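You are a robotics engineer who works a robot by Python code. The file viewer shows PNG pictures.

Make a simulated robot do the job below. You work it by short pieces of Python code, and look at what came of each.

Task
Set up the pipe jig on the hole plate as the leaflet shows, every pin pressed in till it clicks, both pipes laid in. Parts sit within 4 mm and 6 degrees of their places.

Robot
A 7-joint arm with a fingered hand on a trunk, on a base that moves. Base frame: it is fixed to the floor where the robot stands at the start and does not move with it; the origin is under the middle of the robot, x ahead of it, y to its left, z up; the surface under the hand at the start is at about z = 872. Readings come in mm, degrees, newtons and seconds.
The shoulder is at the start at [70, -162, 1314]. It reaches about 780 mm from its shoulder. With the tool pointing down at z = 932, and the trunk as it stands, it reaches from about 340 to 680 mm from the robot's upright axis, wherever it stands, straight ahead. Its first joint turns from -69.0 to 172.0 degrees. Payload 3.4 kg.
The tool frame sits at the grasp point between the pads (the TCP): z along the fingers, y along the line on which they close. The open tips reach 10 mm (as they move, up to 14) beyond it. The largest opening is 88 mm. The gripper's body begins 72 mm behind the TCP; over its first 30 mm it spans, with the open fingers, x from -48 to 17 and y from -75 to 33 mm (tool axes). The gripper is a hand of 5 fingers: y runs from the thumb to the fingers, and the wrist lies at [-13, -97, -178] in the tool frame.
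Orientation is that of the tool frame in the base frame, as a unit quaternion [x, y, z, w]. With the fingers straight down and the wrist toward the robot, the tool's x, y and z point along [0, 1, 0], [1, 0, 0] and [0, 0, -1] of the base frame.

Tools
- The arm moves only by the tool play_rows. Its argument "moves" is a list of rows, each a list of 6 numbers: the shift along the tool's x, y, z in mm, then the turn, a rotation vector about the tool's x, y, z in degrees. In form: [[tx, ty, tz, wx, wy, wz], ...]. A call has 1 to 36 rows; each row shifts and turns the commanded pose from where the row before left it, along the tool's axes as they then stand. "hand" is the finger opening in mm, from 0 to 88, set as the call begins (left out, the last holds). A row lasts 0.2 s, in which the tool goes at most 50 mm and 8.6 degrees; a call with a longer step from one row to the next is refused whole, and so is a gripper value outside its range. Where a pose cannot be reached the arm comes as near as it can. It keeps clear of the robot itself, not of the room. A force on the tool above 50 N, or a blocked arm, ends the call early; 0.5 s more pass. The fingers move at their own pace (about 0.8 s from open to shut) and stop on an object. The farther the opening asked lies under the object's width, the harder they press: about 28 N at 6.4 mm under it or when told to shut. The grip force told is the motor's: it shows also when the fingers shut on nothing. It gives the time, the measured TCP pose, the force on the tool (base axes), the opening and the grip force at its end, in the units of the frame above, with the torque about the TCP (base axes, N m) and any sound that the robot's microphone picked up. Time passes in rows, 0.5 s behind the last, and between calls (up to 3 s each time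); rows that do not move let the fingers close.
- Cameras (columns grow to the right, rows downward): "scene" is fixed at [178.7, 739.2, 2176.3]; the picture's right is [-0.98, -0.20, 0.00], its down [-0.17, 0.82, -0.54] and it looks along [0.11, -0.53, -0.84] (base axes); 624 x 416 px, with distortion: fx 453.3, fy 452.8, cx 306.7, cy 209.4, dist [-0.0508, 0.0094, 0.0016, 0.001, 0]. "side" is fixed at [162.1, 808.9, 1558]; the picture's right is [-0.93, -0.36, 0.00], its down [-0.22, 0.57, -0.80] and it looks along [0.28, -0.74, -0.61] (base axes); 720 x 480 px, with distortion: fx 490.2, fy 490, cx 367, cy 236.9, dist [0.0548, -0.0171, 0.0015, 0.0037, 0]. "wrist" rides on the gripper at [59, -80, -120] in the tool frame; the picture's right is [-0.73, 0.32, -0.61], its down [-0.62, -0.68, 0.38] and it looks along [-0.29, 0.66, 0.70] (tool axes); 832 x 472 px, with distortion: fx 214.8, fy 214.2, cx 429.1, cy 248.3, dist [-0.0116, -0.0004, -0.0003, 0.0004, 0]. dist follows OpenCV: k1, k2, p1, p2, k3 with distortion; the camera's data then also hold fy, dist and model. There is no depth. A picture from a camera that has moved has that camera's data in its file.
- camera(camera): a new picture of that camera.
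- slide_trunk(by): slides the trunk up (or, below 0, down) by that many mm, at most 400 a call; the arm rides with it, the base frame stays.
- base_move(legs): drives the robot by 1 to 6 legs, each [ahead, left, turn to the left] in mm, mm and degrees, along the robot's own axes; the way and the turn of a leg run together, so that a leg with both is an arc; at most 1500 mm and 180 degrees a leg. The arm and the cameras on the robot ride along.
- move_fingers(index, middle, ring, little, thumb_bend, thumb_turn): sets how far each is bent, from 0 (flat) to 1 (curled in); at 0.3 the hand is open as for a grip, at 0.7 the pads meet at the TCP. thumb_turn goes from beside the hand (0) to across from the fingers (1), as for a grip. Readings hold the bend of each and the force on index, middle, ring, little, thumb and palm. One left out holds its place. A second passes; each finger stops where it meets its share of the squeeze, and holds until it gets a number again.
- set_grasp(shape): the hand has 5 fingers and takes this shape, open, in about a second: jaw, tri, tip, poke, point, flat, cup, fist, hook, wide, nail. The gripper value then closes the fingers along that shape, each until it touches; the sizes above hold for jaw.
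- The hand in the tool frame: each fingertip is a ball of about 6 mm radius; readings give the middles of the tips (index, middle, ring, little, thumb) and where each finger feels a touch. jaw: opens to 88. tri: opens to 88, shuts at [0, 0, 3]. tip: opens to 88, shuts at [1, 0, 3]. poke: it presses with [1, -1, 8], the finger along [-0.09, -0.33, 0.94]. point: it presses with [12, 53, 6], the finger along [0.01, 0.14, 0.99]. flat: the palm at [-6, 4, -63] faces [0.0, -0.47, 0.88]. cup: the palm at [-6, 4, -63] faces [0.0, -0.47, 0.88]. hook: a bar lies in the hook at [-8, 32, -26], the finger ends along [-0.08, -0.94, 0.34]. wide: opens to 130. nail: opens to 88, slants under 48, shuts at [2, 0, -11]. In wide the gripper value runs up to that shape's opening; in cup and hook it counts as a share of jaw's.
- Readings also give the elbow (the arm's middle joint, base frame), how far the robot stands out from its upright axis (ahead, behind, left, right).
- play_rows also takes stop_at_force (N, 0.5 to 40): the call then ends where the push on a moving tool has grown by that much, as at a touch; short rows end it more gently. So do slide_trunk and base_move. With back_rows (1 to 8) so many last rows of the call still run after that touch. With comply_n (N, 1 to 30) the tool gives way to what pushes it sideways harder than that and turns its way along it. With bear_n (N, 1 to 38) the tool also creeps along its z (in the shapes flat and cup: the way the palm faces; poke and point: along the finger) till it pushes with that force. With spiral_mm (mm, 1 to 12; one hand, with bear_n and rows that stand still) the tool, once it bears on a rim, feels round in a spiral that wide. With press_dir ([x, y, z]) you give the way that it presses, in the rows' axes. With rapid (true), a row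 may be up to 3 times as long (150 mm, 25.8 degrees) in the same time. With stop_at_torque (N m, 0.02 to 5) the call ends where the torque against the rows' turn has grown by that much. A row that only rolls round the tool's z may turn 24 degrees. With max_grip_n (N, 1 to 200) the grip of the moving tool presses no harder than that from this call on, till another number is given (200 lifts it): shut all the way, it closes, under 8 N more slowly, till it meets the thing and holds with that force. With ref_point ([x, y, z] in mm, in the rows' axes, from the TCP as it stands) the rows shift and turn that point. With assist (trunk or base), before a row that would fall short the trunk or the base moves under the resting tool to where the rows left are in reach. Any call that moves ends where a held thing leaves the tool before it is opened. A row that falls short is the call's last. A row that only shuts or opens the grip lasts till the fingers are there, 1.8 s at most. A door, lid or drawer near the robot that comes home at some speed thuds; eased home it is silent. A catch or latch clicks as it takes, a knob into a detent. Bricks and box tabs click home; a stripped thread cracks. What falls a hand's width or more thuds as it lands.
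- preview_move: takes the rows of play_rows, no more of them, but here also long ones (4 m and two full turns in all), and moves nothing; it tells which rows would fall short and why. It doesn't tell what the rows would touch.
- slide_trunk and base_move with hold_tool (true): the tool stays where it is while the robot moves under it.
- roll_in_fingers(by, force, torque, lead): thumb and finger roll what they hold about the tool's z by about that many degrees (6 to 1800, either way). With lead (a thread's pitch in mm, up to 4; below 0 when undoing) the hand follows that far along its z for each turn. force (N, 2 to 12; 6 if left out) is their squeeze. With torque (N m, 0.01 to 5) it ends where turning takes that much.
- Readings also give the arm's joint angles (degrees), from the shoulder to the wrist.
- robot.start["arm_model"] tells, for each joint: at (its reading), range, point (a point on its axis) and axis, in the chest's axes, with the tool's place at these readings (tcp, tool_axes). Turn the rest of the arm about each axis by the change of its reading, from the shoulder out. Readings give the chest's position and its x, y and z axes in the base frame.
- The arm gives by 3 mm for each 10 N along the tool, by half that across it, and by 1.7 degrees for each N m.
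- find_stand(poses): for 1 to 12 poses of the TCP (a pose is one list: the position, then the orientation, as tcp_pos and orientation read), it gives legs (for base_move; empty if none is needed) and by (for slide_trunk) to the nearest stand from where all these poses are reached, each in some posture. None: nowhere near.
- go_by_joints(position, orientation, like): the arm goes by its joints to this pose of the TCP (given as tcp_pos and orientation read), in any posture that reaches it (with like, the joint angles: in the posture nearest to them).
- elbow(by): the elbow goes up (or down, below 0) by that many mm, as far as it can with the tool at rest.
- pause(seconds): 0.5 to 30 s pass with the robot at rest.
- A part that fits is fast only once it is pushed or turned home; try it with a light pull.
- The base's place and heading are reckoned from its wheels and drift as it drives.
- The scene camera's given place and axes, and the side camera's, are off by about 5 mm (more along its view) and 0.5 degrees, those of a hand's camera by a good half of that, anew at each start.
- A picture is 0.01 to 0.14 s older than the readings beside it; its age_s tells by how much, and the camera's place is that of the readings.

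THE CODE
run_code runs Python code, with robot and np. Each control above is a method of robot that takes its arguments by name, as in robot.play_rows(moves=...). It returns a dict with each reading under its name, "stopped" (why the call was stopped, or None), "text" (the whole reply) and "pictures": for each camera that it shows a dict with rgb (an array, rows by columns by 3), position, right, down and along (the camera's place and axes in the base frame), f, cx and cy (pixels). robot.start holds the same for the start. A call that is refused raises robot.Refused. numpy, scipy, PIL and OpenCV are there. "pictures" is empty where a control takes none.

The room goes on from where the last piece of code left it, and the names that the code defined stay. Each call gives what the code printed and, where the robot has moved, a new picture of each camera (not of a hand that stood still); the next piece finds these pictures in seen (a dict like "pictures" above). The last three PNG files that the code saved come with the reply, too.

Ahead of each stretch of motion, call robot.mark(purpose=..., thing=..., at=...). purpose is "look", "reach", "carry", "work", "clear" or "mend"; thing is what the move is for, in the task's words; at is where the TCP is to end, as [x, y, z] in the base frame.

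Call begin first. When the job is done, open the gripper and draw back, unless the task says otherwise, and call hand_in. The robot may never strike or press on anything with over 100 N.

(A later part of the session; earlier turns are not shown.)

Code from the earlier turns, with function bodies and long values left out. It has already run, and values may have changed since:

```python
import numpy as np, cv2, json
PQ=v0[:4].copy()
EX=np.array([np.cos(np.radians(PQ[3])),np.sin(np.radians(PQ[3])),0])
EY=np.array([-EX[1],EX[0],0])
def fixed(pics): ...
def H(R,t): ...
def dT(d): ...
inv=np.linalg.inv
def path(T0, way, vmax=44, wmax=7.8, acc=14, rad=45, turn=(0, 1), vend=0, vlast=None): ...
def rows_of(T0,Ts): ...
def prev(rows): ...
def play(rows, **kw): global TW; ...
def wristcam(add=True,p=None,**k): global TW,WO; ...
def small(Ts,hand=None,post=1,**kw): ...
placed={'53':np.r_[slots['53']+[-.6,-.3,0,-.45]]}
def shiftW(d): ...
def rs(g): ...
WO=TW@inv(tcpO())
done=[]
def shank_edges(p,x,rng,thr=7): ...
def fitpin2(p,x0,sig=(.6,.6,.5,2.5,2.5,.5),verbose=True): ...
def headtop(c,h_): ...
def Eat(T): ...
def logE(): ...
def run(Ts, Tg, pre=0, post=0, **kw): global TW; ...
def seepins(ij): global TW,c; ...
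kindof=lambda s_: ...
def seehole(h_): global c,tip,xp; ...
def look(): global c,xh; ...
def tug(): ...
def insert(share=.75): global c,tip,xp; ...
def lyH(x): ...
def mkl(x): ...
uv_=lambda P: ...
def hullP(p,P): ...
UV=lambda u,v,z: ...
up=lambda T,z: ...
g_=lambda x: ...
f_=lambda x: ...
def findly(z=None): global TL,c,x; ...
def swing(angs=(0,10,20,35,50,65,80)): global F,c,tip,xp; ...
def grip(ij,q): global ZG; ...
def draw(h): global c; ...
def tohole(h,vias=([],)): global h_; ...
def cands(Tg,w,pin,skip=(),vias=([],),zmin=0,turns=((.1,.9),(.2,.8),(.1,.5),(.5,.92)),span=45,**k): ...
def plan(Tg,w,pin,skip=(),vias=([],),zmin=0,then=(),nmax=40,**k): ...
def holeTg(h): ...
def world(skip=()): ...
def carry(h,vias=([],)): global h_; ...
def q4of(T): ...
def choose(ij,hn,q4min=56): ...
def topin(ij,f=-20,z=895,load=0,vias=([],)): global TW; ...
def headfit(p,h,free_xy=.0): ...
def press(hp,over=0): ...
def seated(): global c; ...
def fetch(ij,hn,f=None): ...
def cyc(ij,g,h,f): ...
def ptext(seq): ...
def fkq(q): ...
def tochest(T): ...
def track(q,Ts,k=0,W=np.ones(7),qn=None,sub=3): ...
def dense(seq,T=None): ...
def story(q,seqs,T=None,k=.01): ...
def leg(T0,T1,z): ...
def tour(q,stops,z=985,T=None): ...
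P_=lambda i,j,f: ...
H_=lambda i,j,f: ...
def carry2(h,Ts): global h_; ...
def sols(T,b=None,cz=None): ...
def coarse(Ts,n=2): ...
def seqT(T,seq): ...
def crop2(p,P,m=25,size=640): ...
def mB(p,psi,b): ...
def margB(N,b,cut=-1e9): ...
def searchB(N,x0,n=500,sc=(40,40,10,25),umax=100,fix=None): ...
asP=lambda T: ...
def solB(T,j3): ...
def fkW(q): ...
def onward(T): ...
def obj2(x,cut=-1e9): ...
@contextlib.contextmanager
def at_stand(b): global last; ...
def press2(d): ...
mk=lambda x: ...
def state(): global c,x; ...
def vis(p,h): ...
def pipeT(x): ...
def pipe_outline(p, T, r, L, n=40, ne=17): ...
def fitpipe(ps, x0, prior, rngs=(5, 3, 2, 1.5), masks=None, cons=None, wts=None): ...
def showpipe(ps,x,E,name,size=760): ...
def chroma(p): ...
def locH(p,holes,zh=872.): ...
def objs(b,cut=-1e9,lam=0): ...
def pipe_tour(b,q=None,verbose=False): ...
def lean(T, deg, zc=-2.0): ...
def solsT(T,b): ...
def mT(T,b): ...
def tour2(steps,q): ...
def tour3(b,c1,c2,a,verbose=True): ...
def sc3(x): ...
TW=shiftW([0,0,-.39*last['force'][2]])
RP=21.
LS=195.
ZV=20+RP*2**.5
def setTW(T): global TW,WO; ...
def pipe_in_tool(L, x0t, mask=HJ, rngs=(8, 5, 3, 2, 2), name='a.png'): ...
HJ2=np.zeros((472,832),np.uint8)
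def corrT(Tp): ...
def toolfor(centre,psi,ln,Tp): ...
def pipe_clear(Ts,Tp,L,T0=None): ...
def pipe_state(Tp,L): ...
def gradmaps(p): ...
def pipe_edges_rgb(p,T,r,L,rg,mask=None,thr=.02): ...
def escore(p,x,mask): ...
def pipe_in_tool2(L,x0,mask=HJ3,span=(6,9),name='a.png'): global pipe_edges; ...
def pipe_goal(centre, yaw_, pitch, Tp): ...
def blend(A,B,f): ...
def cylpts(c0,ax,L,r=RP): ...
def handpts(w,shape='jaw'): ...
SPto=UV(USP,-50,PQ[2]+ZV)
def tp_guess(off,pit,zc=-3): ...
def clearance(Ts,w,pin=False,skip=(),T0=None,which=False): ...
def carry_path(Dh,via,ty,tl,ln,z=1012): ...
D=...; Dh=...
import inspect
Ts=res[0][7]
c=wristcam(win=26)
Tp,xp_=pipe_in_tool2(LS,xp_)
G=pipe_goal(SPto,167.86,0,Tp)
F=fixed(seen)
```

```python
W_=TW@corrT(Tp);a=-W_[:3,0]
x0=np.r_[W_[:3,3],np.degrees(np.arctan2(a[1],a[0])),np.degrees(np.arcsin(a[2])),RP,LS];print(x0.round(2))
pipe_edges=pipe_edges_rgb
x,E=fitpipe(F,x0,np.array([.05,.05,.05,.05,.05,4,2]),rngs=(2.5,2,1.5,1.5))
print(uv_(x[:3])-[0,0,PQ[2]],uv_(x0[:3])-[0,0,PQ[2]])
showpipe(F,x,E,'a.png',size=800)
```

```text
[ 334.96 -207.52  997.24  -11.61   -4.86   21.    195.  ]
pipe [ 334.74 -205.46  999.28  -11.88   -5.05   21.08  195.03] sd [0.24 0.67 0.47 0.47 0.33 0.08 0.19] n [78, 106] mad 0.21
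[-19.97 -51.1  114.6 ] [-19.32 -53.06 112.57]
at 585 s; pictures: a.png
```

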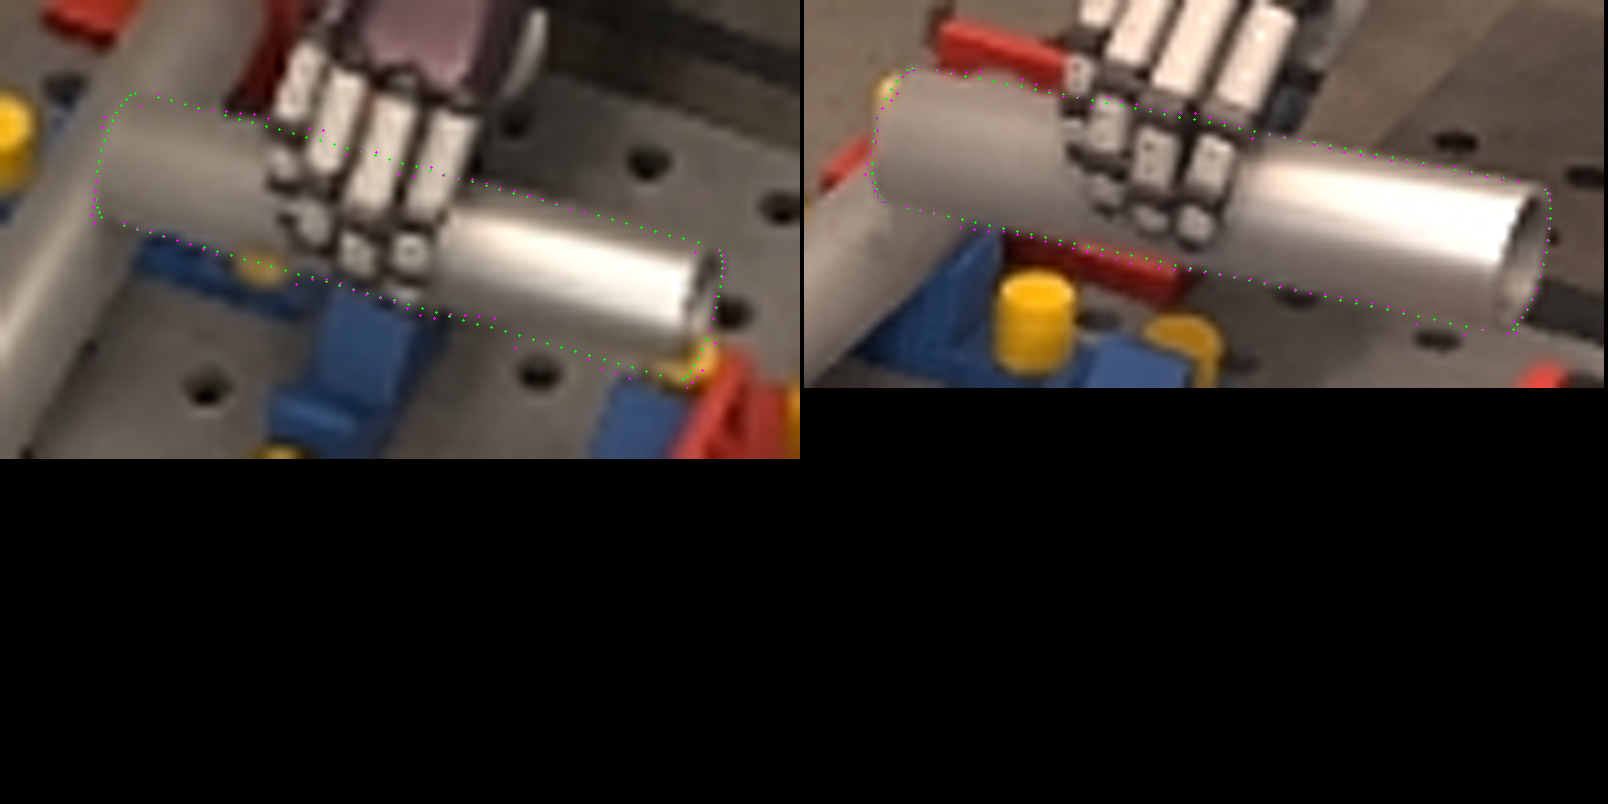

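```python
def at_(du,dv,dz): return H(G[:3,:3],G[:3,3]+EX*du+EY*dv+[0,0,dz])
A=at_(1.4,-.3,52)
Ts=[blend(TW,A,f) for f in(.2,.55,.85,1)]
Ts[-1]=at_(1.4,-.3,51)
Ts+=[at_(1.4,-.3,z) for z in(46,41,36,32,29)]
print(np.round(rows_of(TW,Ts),1))
print(pipe_clear(Ts,Tp,LS).round(1),clearance(Ts,40,False)[:,0].round(1))
robot.mark(purpose='carry',thing='short pipe',at=[float(x) for x in (inv(WO)@G)[:3,3]])
r=small(Ts,post=1,stop_at_force=5)
c=wristcam(win=26)
Tp,xp_=pipe_in_tool2(LS,xp_,span=(3,4.5))
pipe_state(Tp,LS)
```

```text
[[-0.  -0.4  2.3  0.  -0.9 -0.3]
 [ 0.  -0.7  4.   0.  -1.6 -0.5]
 [ 0.1 -0.6  3.4  0.  -1.4 -0.5]
 [ 0.2 -0.7  2.6  0.  -0.7 -0.2]
 [ 0.6 -2.   4.5  0.   0.   0. ]
 [ 0.6 -2.   4.5  0.   0.   0. ]
 [ 0.6 -2.   4.5  0.   0.   0. ]
 [ 0.5 -1.6  3.6  0.   0.   0. ]
 [ 0.3 -1.2  2.7  0.   0.   0. ]]
[ 16.4  11.2   5.5   1.7  -3.2  -8.1 -12.8 -16.  -17.4] [30.  30.  30.  30.  27.  22.1 17.4 13.7 11. ]
stopped None; time 587.0; tcp_pos [331.2, -205.8, 959.1]; force [0.0, -0.2, -4.9]; torque [0.04, 0.0, 0.0]; grip_width 30.4; finger_force 21.8; finger forces [9.9, 5.7, 2.2, 0.4, 20.3, 0.0]; joint angles [4.1, 43.0, -45.1, 106.1, 87.0, -32.3, -72.7]; cz 1400.2
  * touch [[3.8, 18.1, 1.9], [-9.0, 17.9, 0.7], [-22.8, 18.6, 0.1], [-36.2, 16.5, -8.3], [0.5, -21.5, 2.4]]
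locate: only 3 holes
coarse [ 0.16  0.   -1.    0.    0.75]
pipe [ -5.42   0.69   5.49  -3.47   6.52  21.01 195.  ] sd [0.14 0.21 0.27 0.13 0.16 0.08 0.2 ] n [79] mad 0.19
pipe in tool [-5.42 -0.69 -5.49] axis [ 0.99  0.06 -0.11]
ends (u,v,height) [-116.8  -50.8   80. ] [ 78.2 -50.2  77.5] centre [-19.3 -50.5  78.7]
at 587 s; pictures: scene, wrist, side, a.png
```

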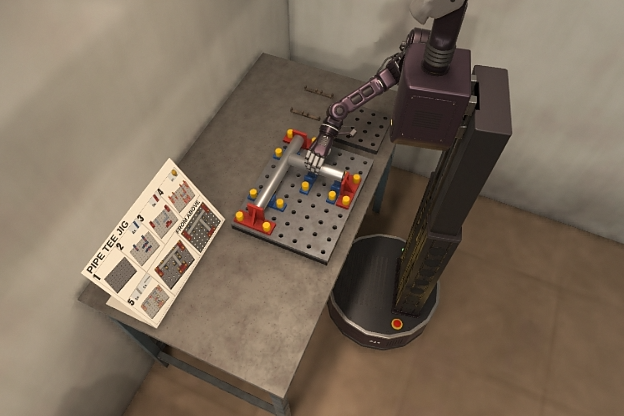

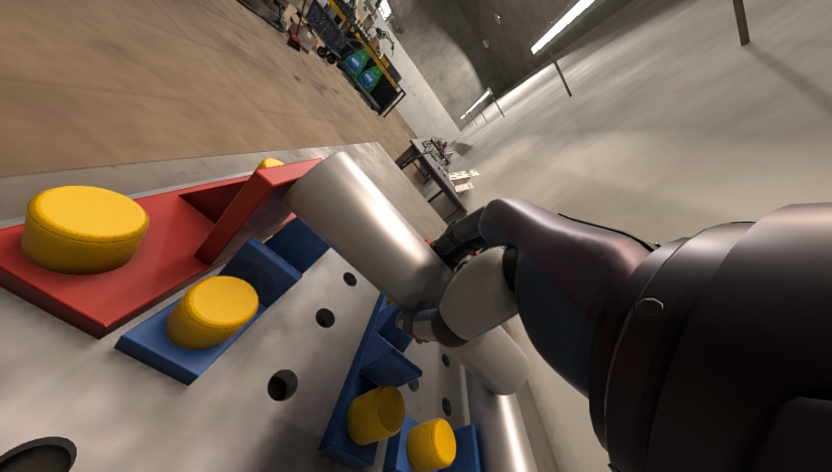

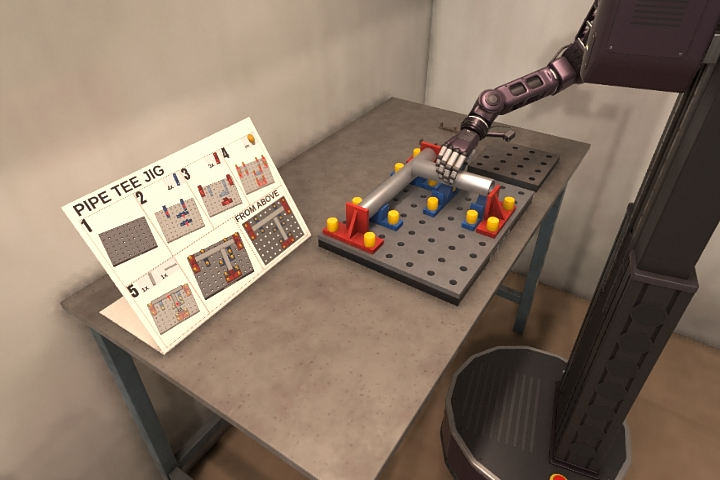

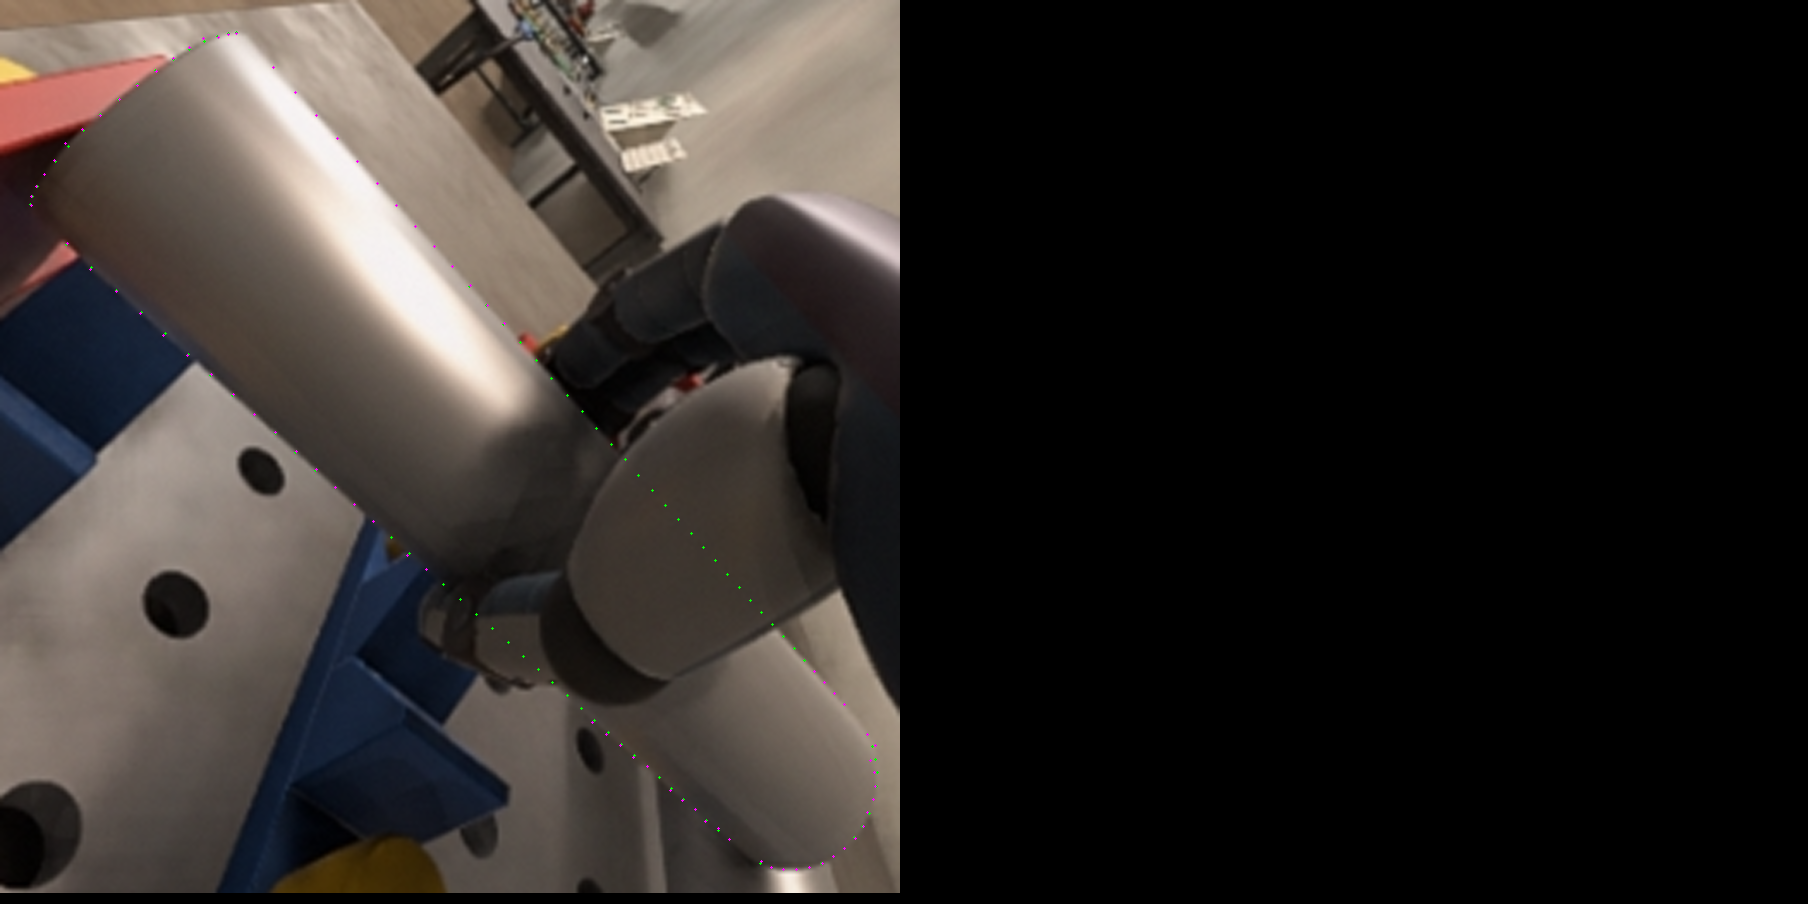

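```python
F=fixed(seen)
W_=TW@corrT(Tp);a=-W_[:3,0]
x0=np.r_[W_[:3,3],np.degrees(np.arctan2(a[1],a[0])),np.degrees(np.arcsin(a[2])),RP,LS]
x,E=fitpipe(F,x0,np.array([.05,.05,.05,.05,.05,4,2]),rngs=(2.5,2,1.5,1.5))
print(uv_(x[:3])-[0,0,PQ[2]],uv_(x0[:3])-[0,0,PQ[2]])
Ts=[at_(.7,0,25),at_(-.1,0,20),at_(-.5,0,15),at_(-.6,0,10),at_(-.6,0,6),at_(-.6,0,3),at_(-.6,0,.5),at_(-.6,0,-1),at_(-.6,0,-2)]
r=small(Ts,post=2,stop_at_force=6)
Tp,xp_=pipe_in_tool2(LS,xp_,span=(3,4.5))
pipe_state(Tp,LS)
```

```text
pipe [ 340.95 -207.5   962.32  -13.41   -2.18   21.02  194.97] sd [0.32 0.64 0.46 0.55 0.43 0.08 0.19] n [97, 96] mad 0.23
[-13.47 -51.79  77.64] [-19.28 -50.49  78.74]
stopped stopped in row 10: the force on the tool changed by as much as was asked; the commanded pose now lies on the row's line, as far along as the tool got; time 589.5; tcp_pos [329.5, -205.1, 930.5]; force [0.8, -0.1, -3.2]; torque [-0.02, -0.03, 0.01]; grip_width 29.8; finger_force 22.2; finger forces [9.9, 5.7, 2.5, 1.8, 20.8, 0.1]; joint angles [3.0, 39.9, -45.0, 99.7, 91.6, -32.3, -81.6]; cz 1400.2
  * touch [[5.7, 18.1, 2.0], [-9.9, 17.7, 0.9], [-22.4, 17.7, 0.1], [-36.0, 17.0, -7.9], [-0.5, -21.3, 1.8]]
  * stopped in row 10 the force on the tool changed by as much as was asked; the commanded pose now lies on the row's line, as far along as the tool got
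  (pose from readings) [-1.09 -0.33  2.83]
coarse [ 0.17  2.    1.   -1.5  -2.25]
pipe [ -5.43   1.34   7.    -3.97   5.45  20.91 195.04] sd [0.15 0.24 0.27 0.14 0.19 0.08 0.2 ] n [70] mad 0.12
pipe in tool [-5.43 -1.34 -7.  ] axis [ 0.99  0.07 -0.1 ]
ends (u,v,height) [-119.9  -50.1   51. ] [ 75.  -53.8  52.4] centre [-22.5 -52.   51.7]
at 590 s; pictures: scene, wrist, side, a.png
```

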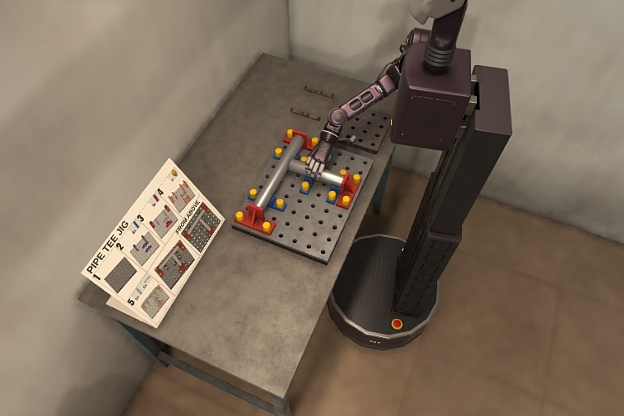

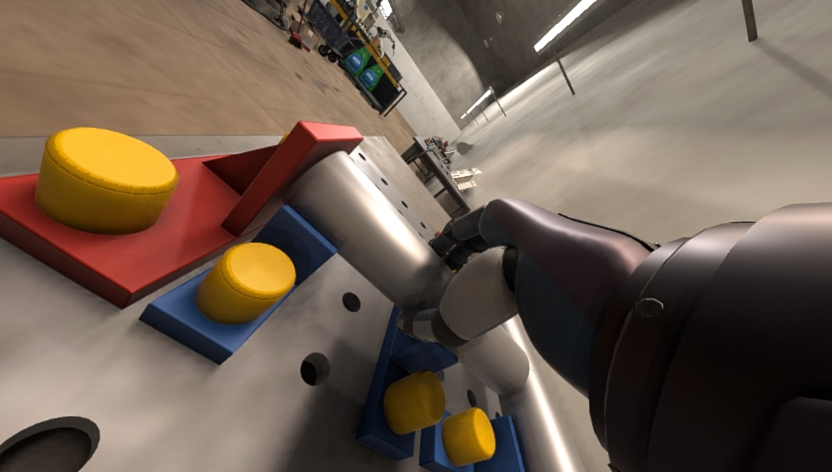

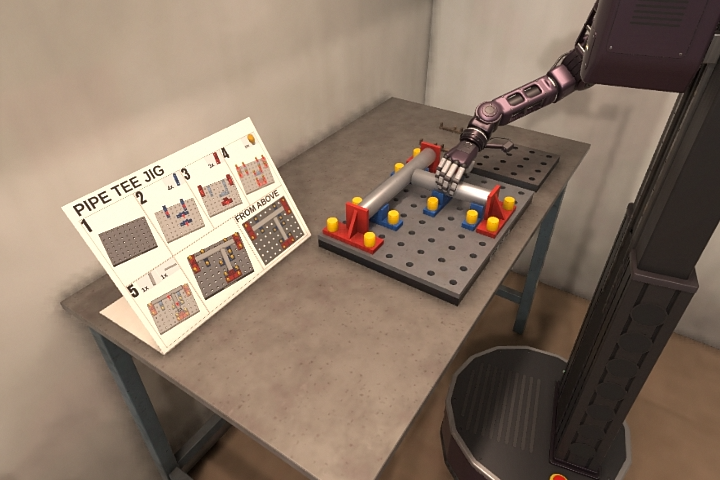

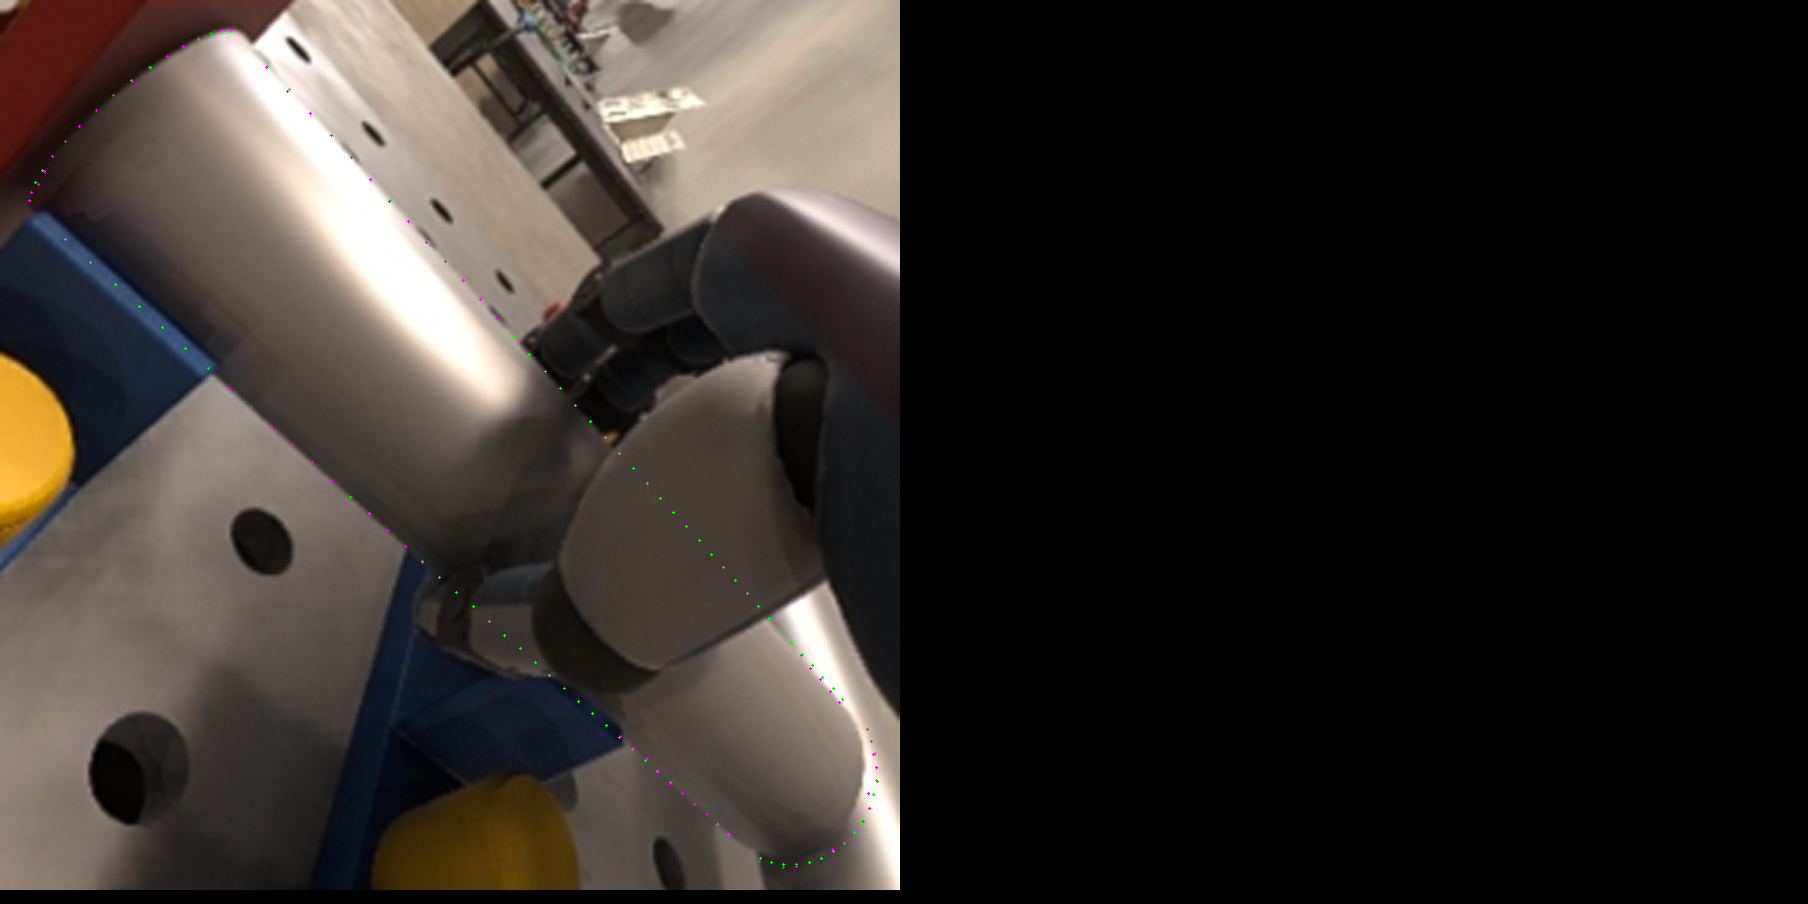

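```python
back=lambda d:TW@dT(np.array([0,0,-d,0,0,0.]))
B=back(45)
End=H(B[:3,:3],B[:3,3]+[-25,-55,110])
Ts=path(TW,[B[:3,3],End],rad=25,turn=(0,1),vmax=30,acc=6,wmax=6)
R_=np.array(rows_of(TW,Ts));print(R_.round(1))
print(prev(R_.tolist()))
print(clearance(Ts,56,False)[:,0].round(1),clearance(Ts,56,False,which=True))
print(End[:3,3])
```

```text
[[  0.    0.   -4.    0.    0.    0. ]
 [ -0.    0.   -9.9   0.    0.    0. ]
 [ -0.   -0.1 -15.8   0.    0.    0. ]
 [ -0.   -0.6 -21.8   0.    0.    0. ]
 [ -0.1  -1.7 -27.6   0.    0.    0. ]
 [ -0.1  -1.9 -27.    0.    0.    0. ]
 [ -0.1  -1.6 -22.3   0.    0.    0. ]
 [ -0.   -1.2 -17.6   0.    0.    0. ]
 [ -0.   -0.9 -12.8   0.    0.    0. ]
 [ -0.   -0.6  -8.1   0.    0.    0. ]
 [ -0.   -0.2  -3.4   0.    0.    0. ]]
None
[ 3.3  4.1  7.  18.8 30.  30.  30.  30.  30.  30.  30. ] (np.float64(3.3), [0.0, -34.0, 3.0])
[ 294.73 -272.75 1080.72]
at 590 s; pictures: scene, wrist, side
```

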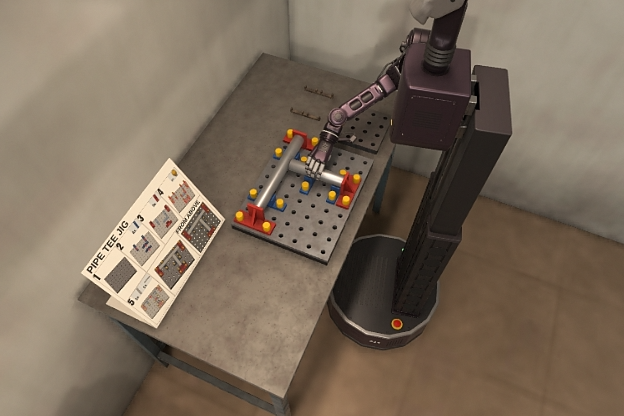

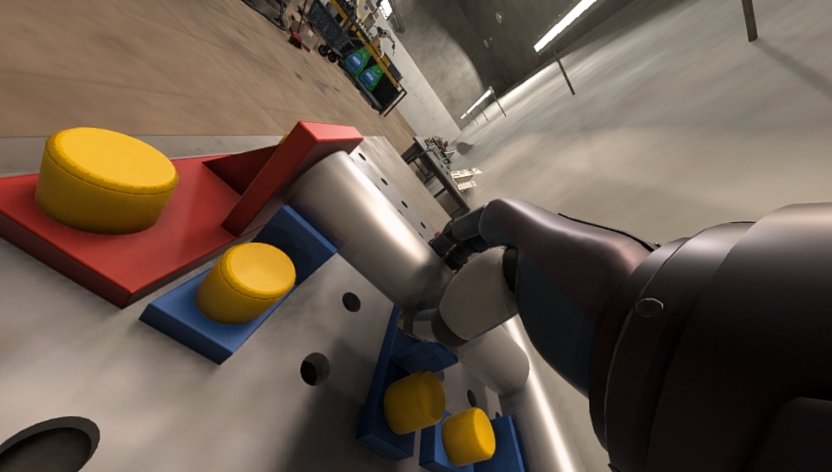

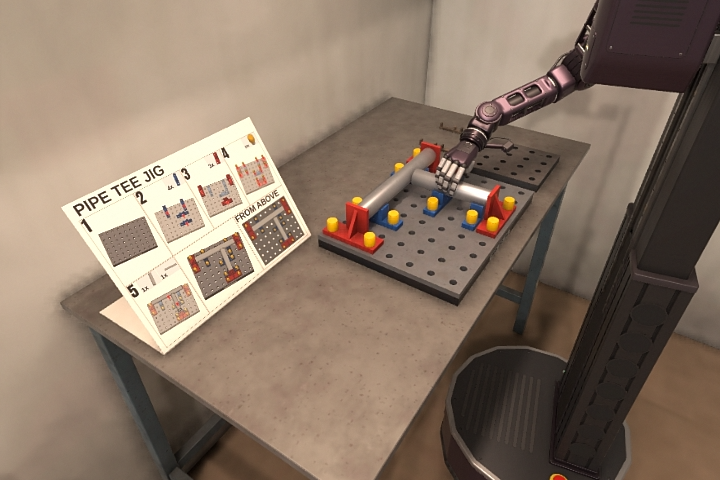

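```python
robot.mark(purpose='clear',thing='short pipe',at=[float(x) for x in (inv(WO)@End)[:3,3]])
r=play([[0]*6]*2,hand=56)
if max(r['finger forces'])<1.5 and abs(r['force'][2])<2:
    r=play(R_.tolist())
else: print('still touching; wait')
```

```text
stopped None; time 590.9; tcp_pos [329.3, -205.1, 930.4]; force [-0.1, 0.0, 0.0]; torque [-0.02, -0.02, -0.01]; grip_width 55.0; finger_force 0.1; finger forces [0.0, 0.1, 0.0, 0.0, 0.0, 0.0]; joint angles [3.0, 39.8, -45.0, 99.6, 91.7, -32.3, -81.7]; cz 1400.2
  * mean force [0.19, 0.33, -0.68]
stopped None; time 594.0; tcp_pos [296.0, -277.9, 1080.9]; force [0.6, 0.2, -0.8]; torque [0.03, 0.03, 0.01]; grip_width 55.0; finger_force 0.0; finger forces [0.0, 0.0, 0.1, 0.0, 0.1, 0.0]; joint angles [-4.5, 69.3, -32.6, 131.1, 97.1, -28.3, -64.0]; cz 1400.4
at 594 s; pictures: scene, wrist, side
```

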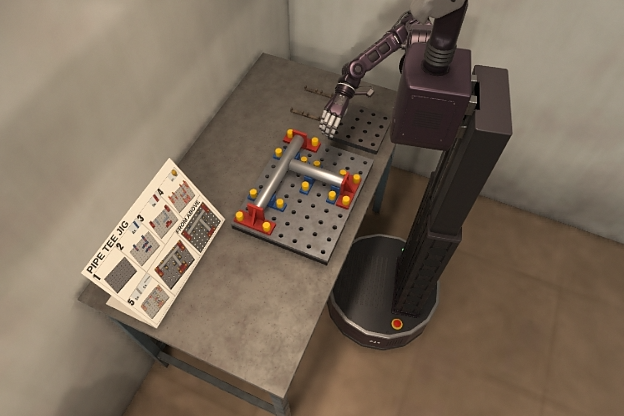

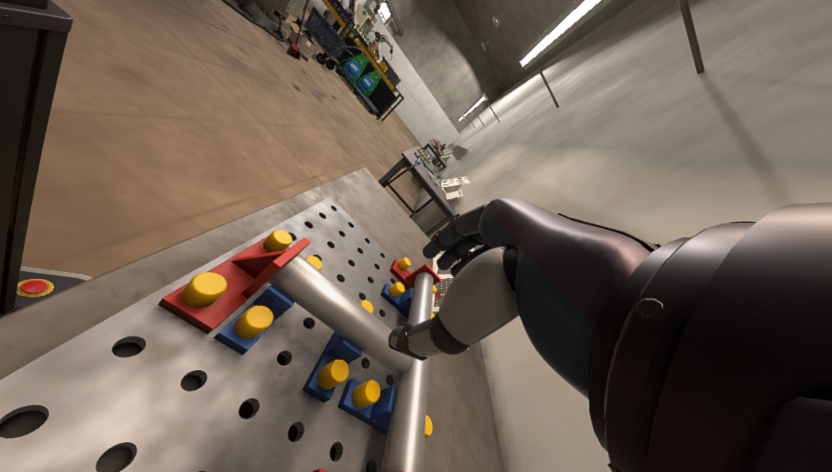

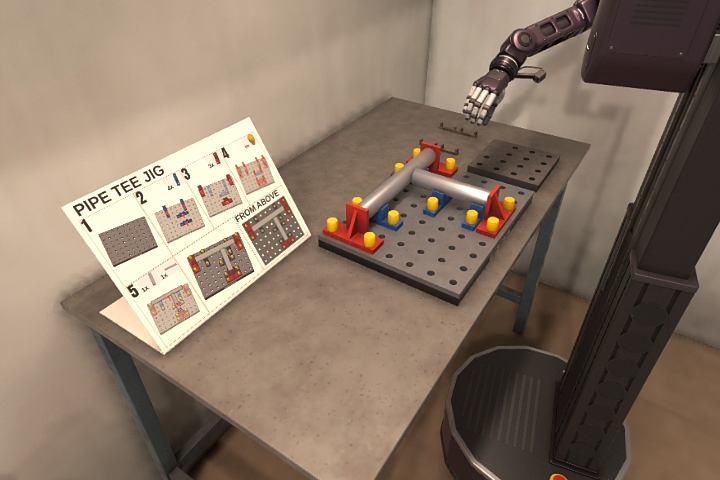

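```python
c=wristcam(win=20)
F=fixed(seen)
pipe_edges=pipe_edges_rgb
x0=np.r_[SPto,PQ[3],0,RP,LS]
x,E=fitpipe([c]+F,x0,np.array([.05,.05,.05,.05,.05,4,2]),masks=[HJ2,None,None],rngs=(3,2,1.5,1.5))
print('short',uv_(x[:3])-[0,0,PQ[2]],'yaw err',x[3]-PQ[3],'pitch',x[4])
showpipe([c]+F,x,E,'a.png',size=600)
from PIL import Image
def crop(n,box,s):
    im=Image.fromarray(seen[n]['rgb']).crop(box);return im.resize((im.width*s,im.height*s),Image.LANCZOS)
crop('scene',(215,75,405,275),5).save('b.png')
crop('side',(170,120,560,320),4).save('c.png')
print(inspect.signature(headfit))
```

```text
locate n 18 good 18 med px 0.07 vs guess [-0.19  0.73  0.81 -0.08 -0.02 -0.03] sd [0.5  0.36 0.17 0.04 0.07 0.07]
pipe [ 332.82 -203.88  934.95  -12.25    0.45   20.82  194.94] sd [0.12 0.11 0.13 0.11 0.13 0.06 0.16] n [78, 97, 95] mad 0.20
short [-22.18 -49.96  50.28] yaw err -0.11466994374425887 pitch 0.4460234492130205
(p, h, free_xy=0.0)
at 594 s; pictures: a.png, b.png, c.png
```

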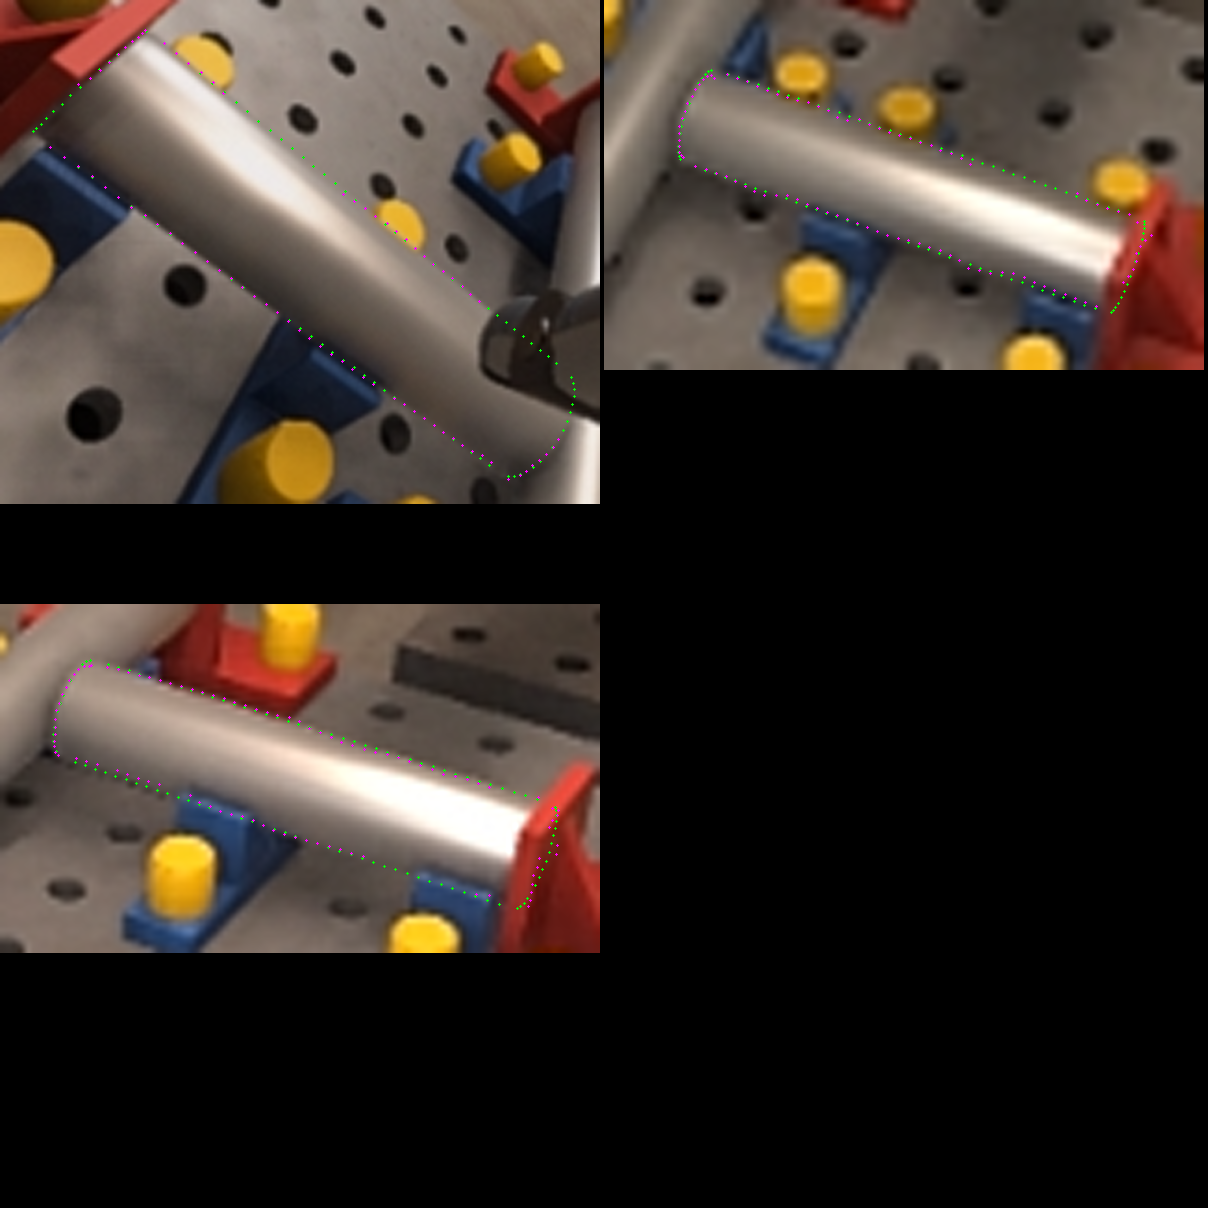

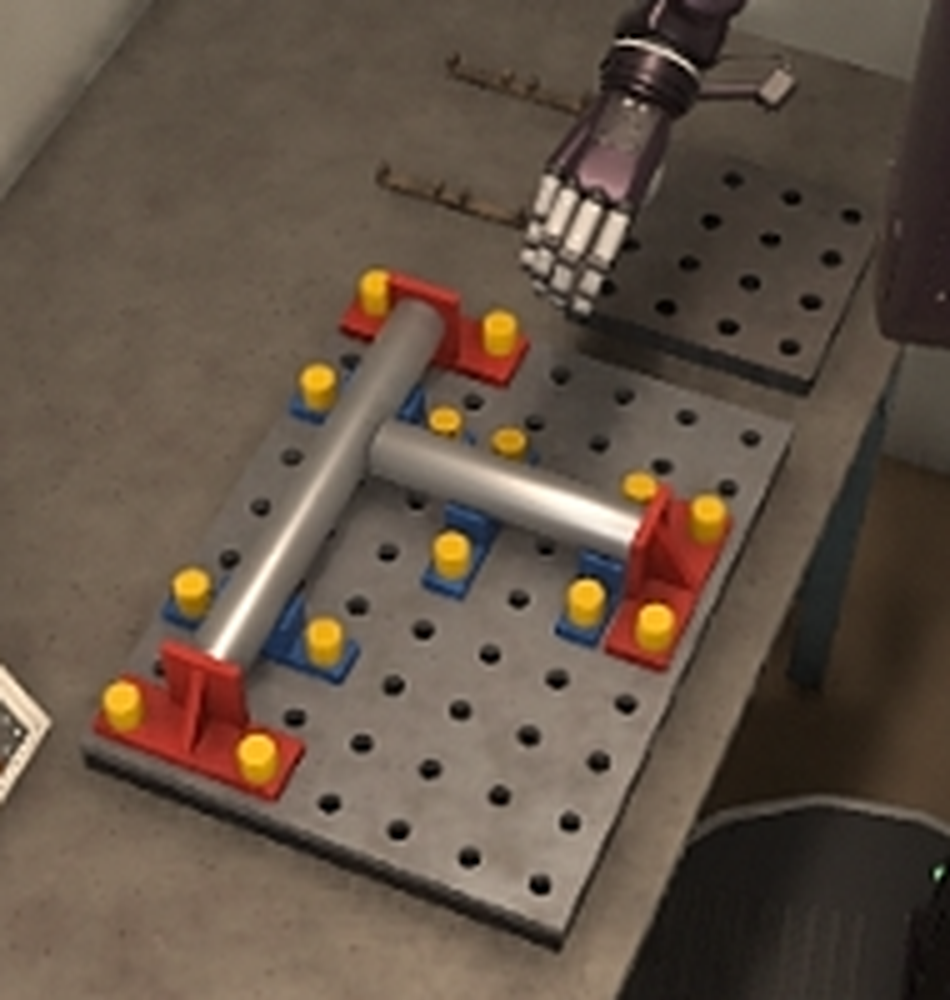

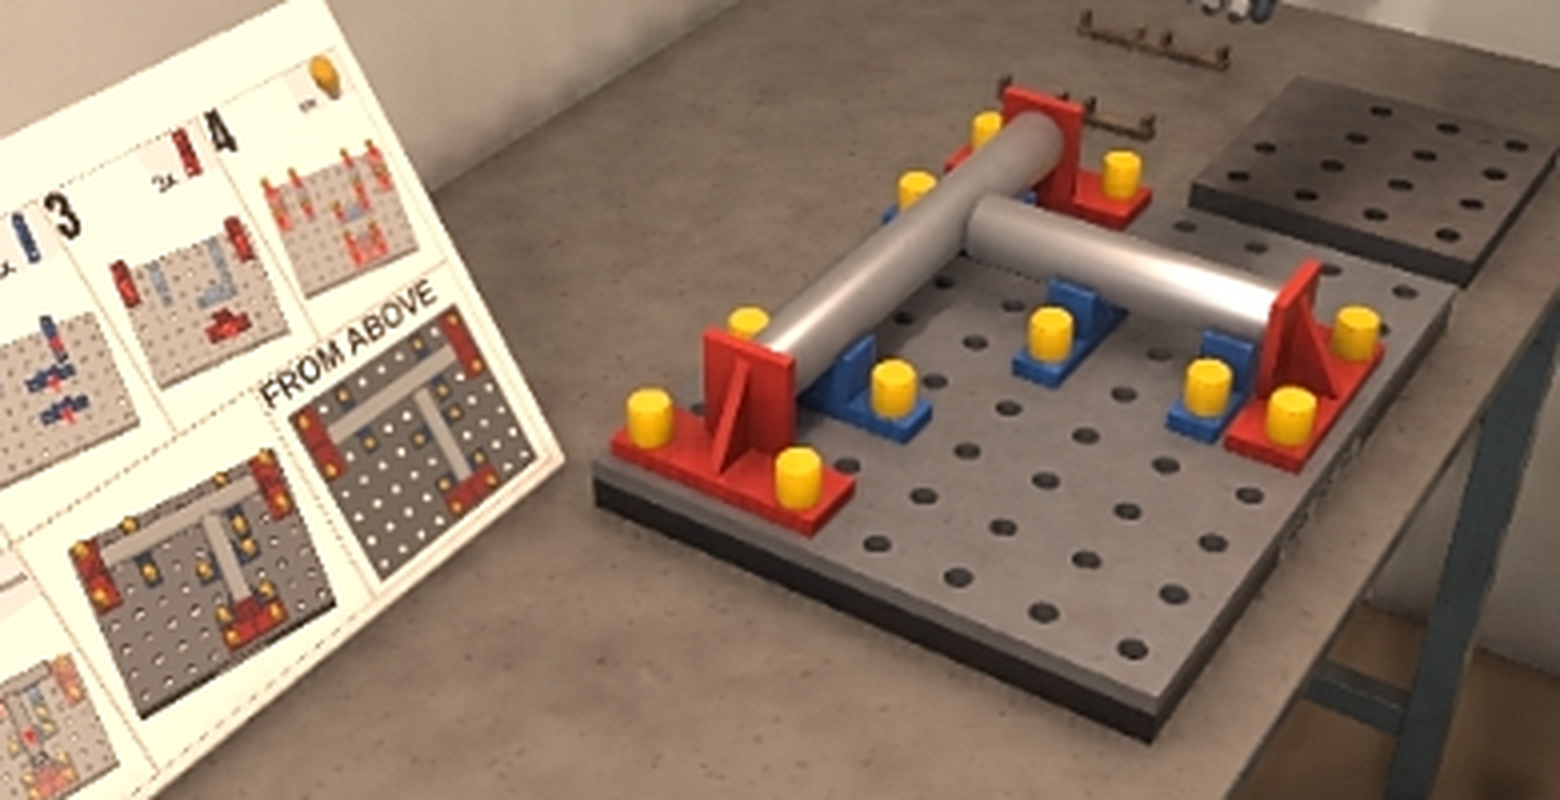

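```python
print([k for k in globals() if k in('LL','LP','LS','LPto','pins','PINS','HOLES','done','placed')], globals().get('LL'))
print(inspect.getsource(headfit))
x0=np.r_[UV(100,0,PQ[2]+ZV),PQ[3]+90,0,RP,globals().get('LL',336)]
print(x0)
x2,E=fitpipe([c]+F,x0,np.array([.05,.05,.05,.05,.05,4,2]),masks=[HJ2,None,None],rngs=(2.5,2,1.5,1.5))
print('long',uv_(x2[:3])-[0,0,PQ[2]],'yaw err',x2[3]-PQ[3]-90,'pitch',x2[4])
```

```text
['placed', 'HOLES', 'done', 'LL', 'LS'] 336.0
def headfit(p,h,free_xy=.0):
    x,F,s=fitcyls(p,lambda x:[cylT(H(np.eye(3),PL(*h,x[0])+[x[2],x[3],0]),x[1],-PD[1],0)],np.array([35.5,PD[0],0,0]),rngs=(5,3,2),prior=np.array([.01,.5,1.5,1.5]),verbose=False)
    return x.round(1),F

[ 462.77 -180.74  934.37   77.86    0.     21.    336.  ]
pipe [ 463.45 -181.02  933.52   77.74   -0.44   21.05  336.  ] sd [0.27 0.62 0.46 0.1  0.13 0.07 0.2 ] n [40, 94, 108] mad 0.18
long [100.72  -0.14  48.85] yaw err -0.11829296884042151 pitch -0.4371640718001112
at 594 s; pictures: none, as the robot has not moved
```

```python
print(done)
PH=[]
for cand in (done,placed):
    try: print(type(cand),len(cand))
    except Exception as e: print(e)
pinsH=[tuple(h) for h in done] if len(done)==14 else None
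print(pinsH)
ims=[]
if pinsH:
    for h in pinsH:
        o=[]
        for p in [c]+F:
            try: o.append(float(headfit(p,h)[0][0]))
            except Exception as e: o.append(None)
        print(h,o)
```

```text
[(6, 2), (6, 0), (8, 0), (2, 2), (2, 0), (6, 3), (6, 5), (4, 5), (6, 6), (4, 6), (0, 0), (0, 2), (8, 2), (4, 3)]
<class 'list'> 14
<class 'dict'> 7
[(6, 2), (6, 0), (8, 0), (2, 2), (2, 0), (6, 3), (6, 5), (4, 5), (6, 6), (4, 6), (0, 0), (0, 2), (8, 2), (4, 3)]
(6, 2) [34.7, 33.7, None]
(6, 0) [37.3, 34.5, 35.5]
(8, 0) [None, 35.9, 35.7]
(2, 2) [35.0, 35.3, 34.9]
(2, 0) [35.7, 35.2, 36.5]
(6, 3) [33.8, 37.5, None]
(6, 5) [33.7, 33.6, None]
(4, 5) [35.6, 35.7, 34.8]
(6, 6) [35.2, 36.1, 35.5]
(4, 6) [36.1, 35.6, 35.5]
(0, 0) [35.9, 35.7, 35.5]
(0, 2) [35.5, 35.4, 35.3]
(8, 2) [None, 35.5, 35.8]
(4, 3) [35.3, 35.1, 34.9]
at 594 s; pictures: none, as the robot has not moved
```

Request:
hand_in()

```text
Handed in.
```

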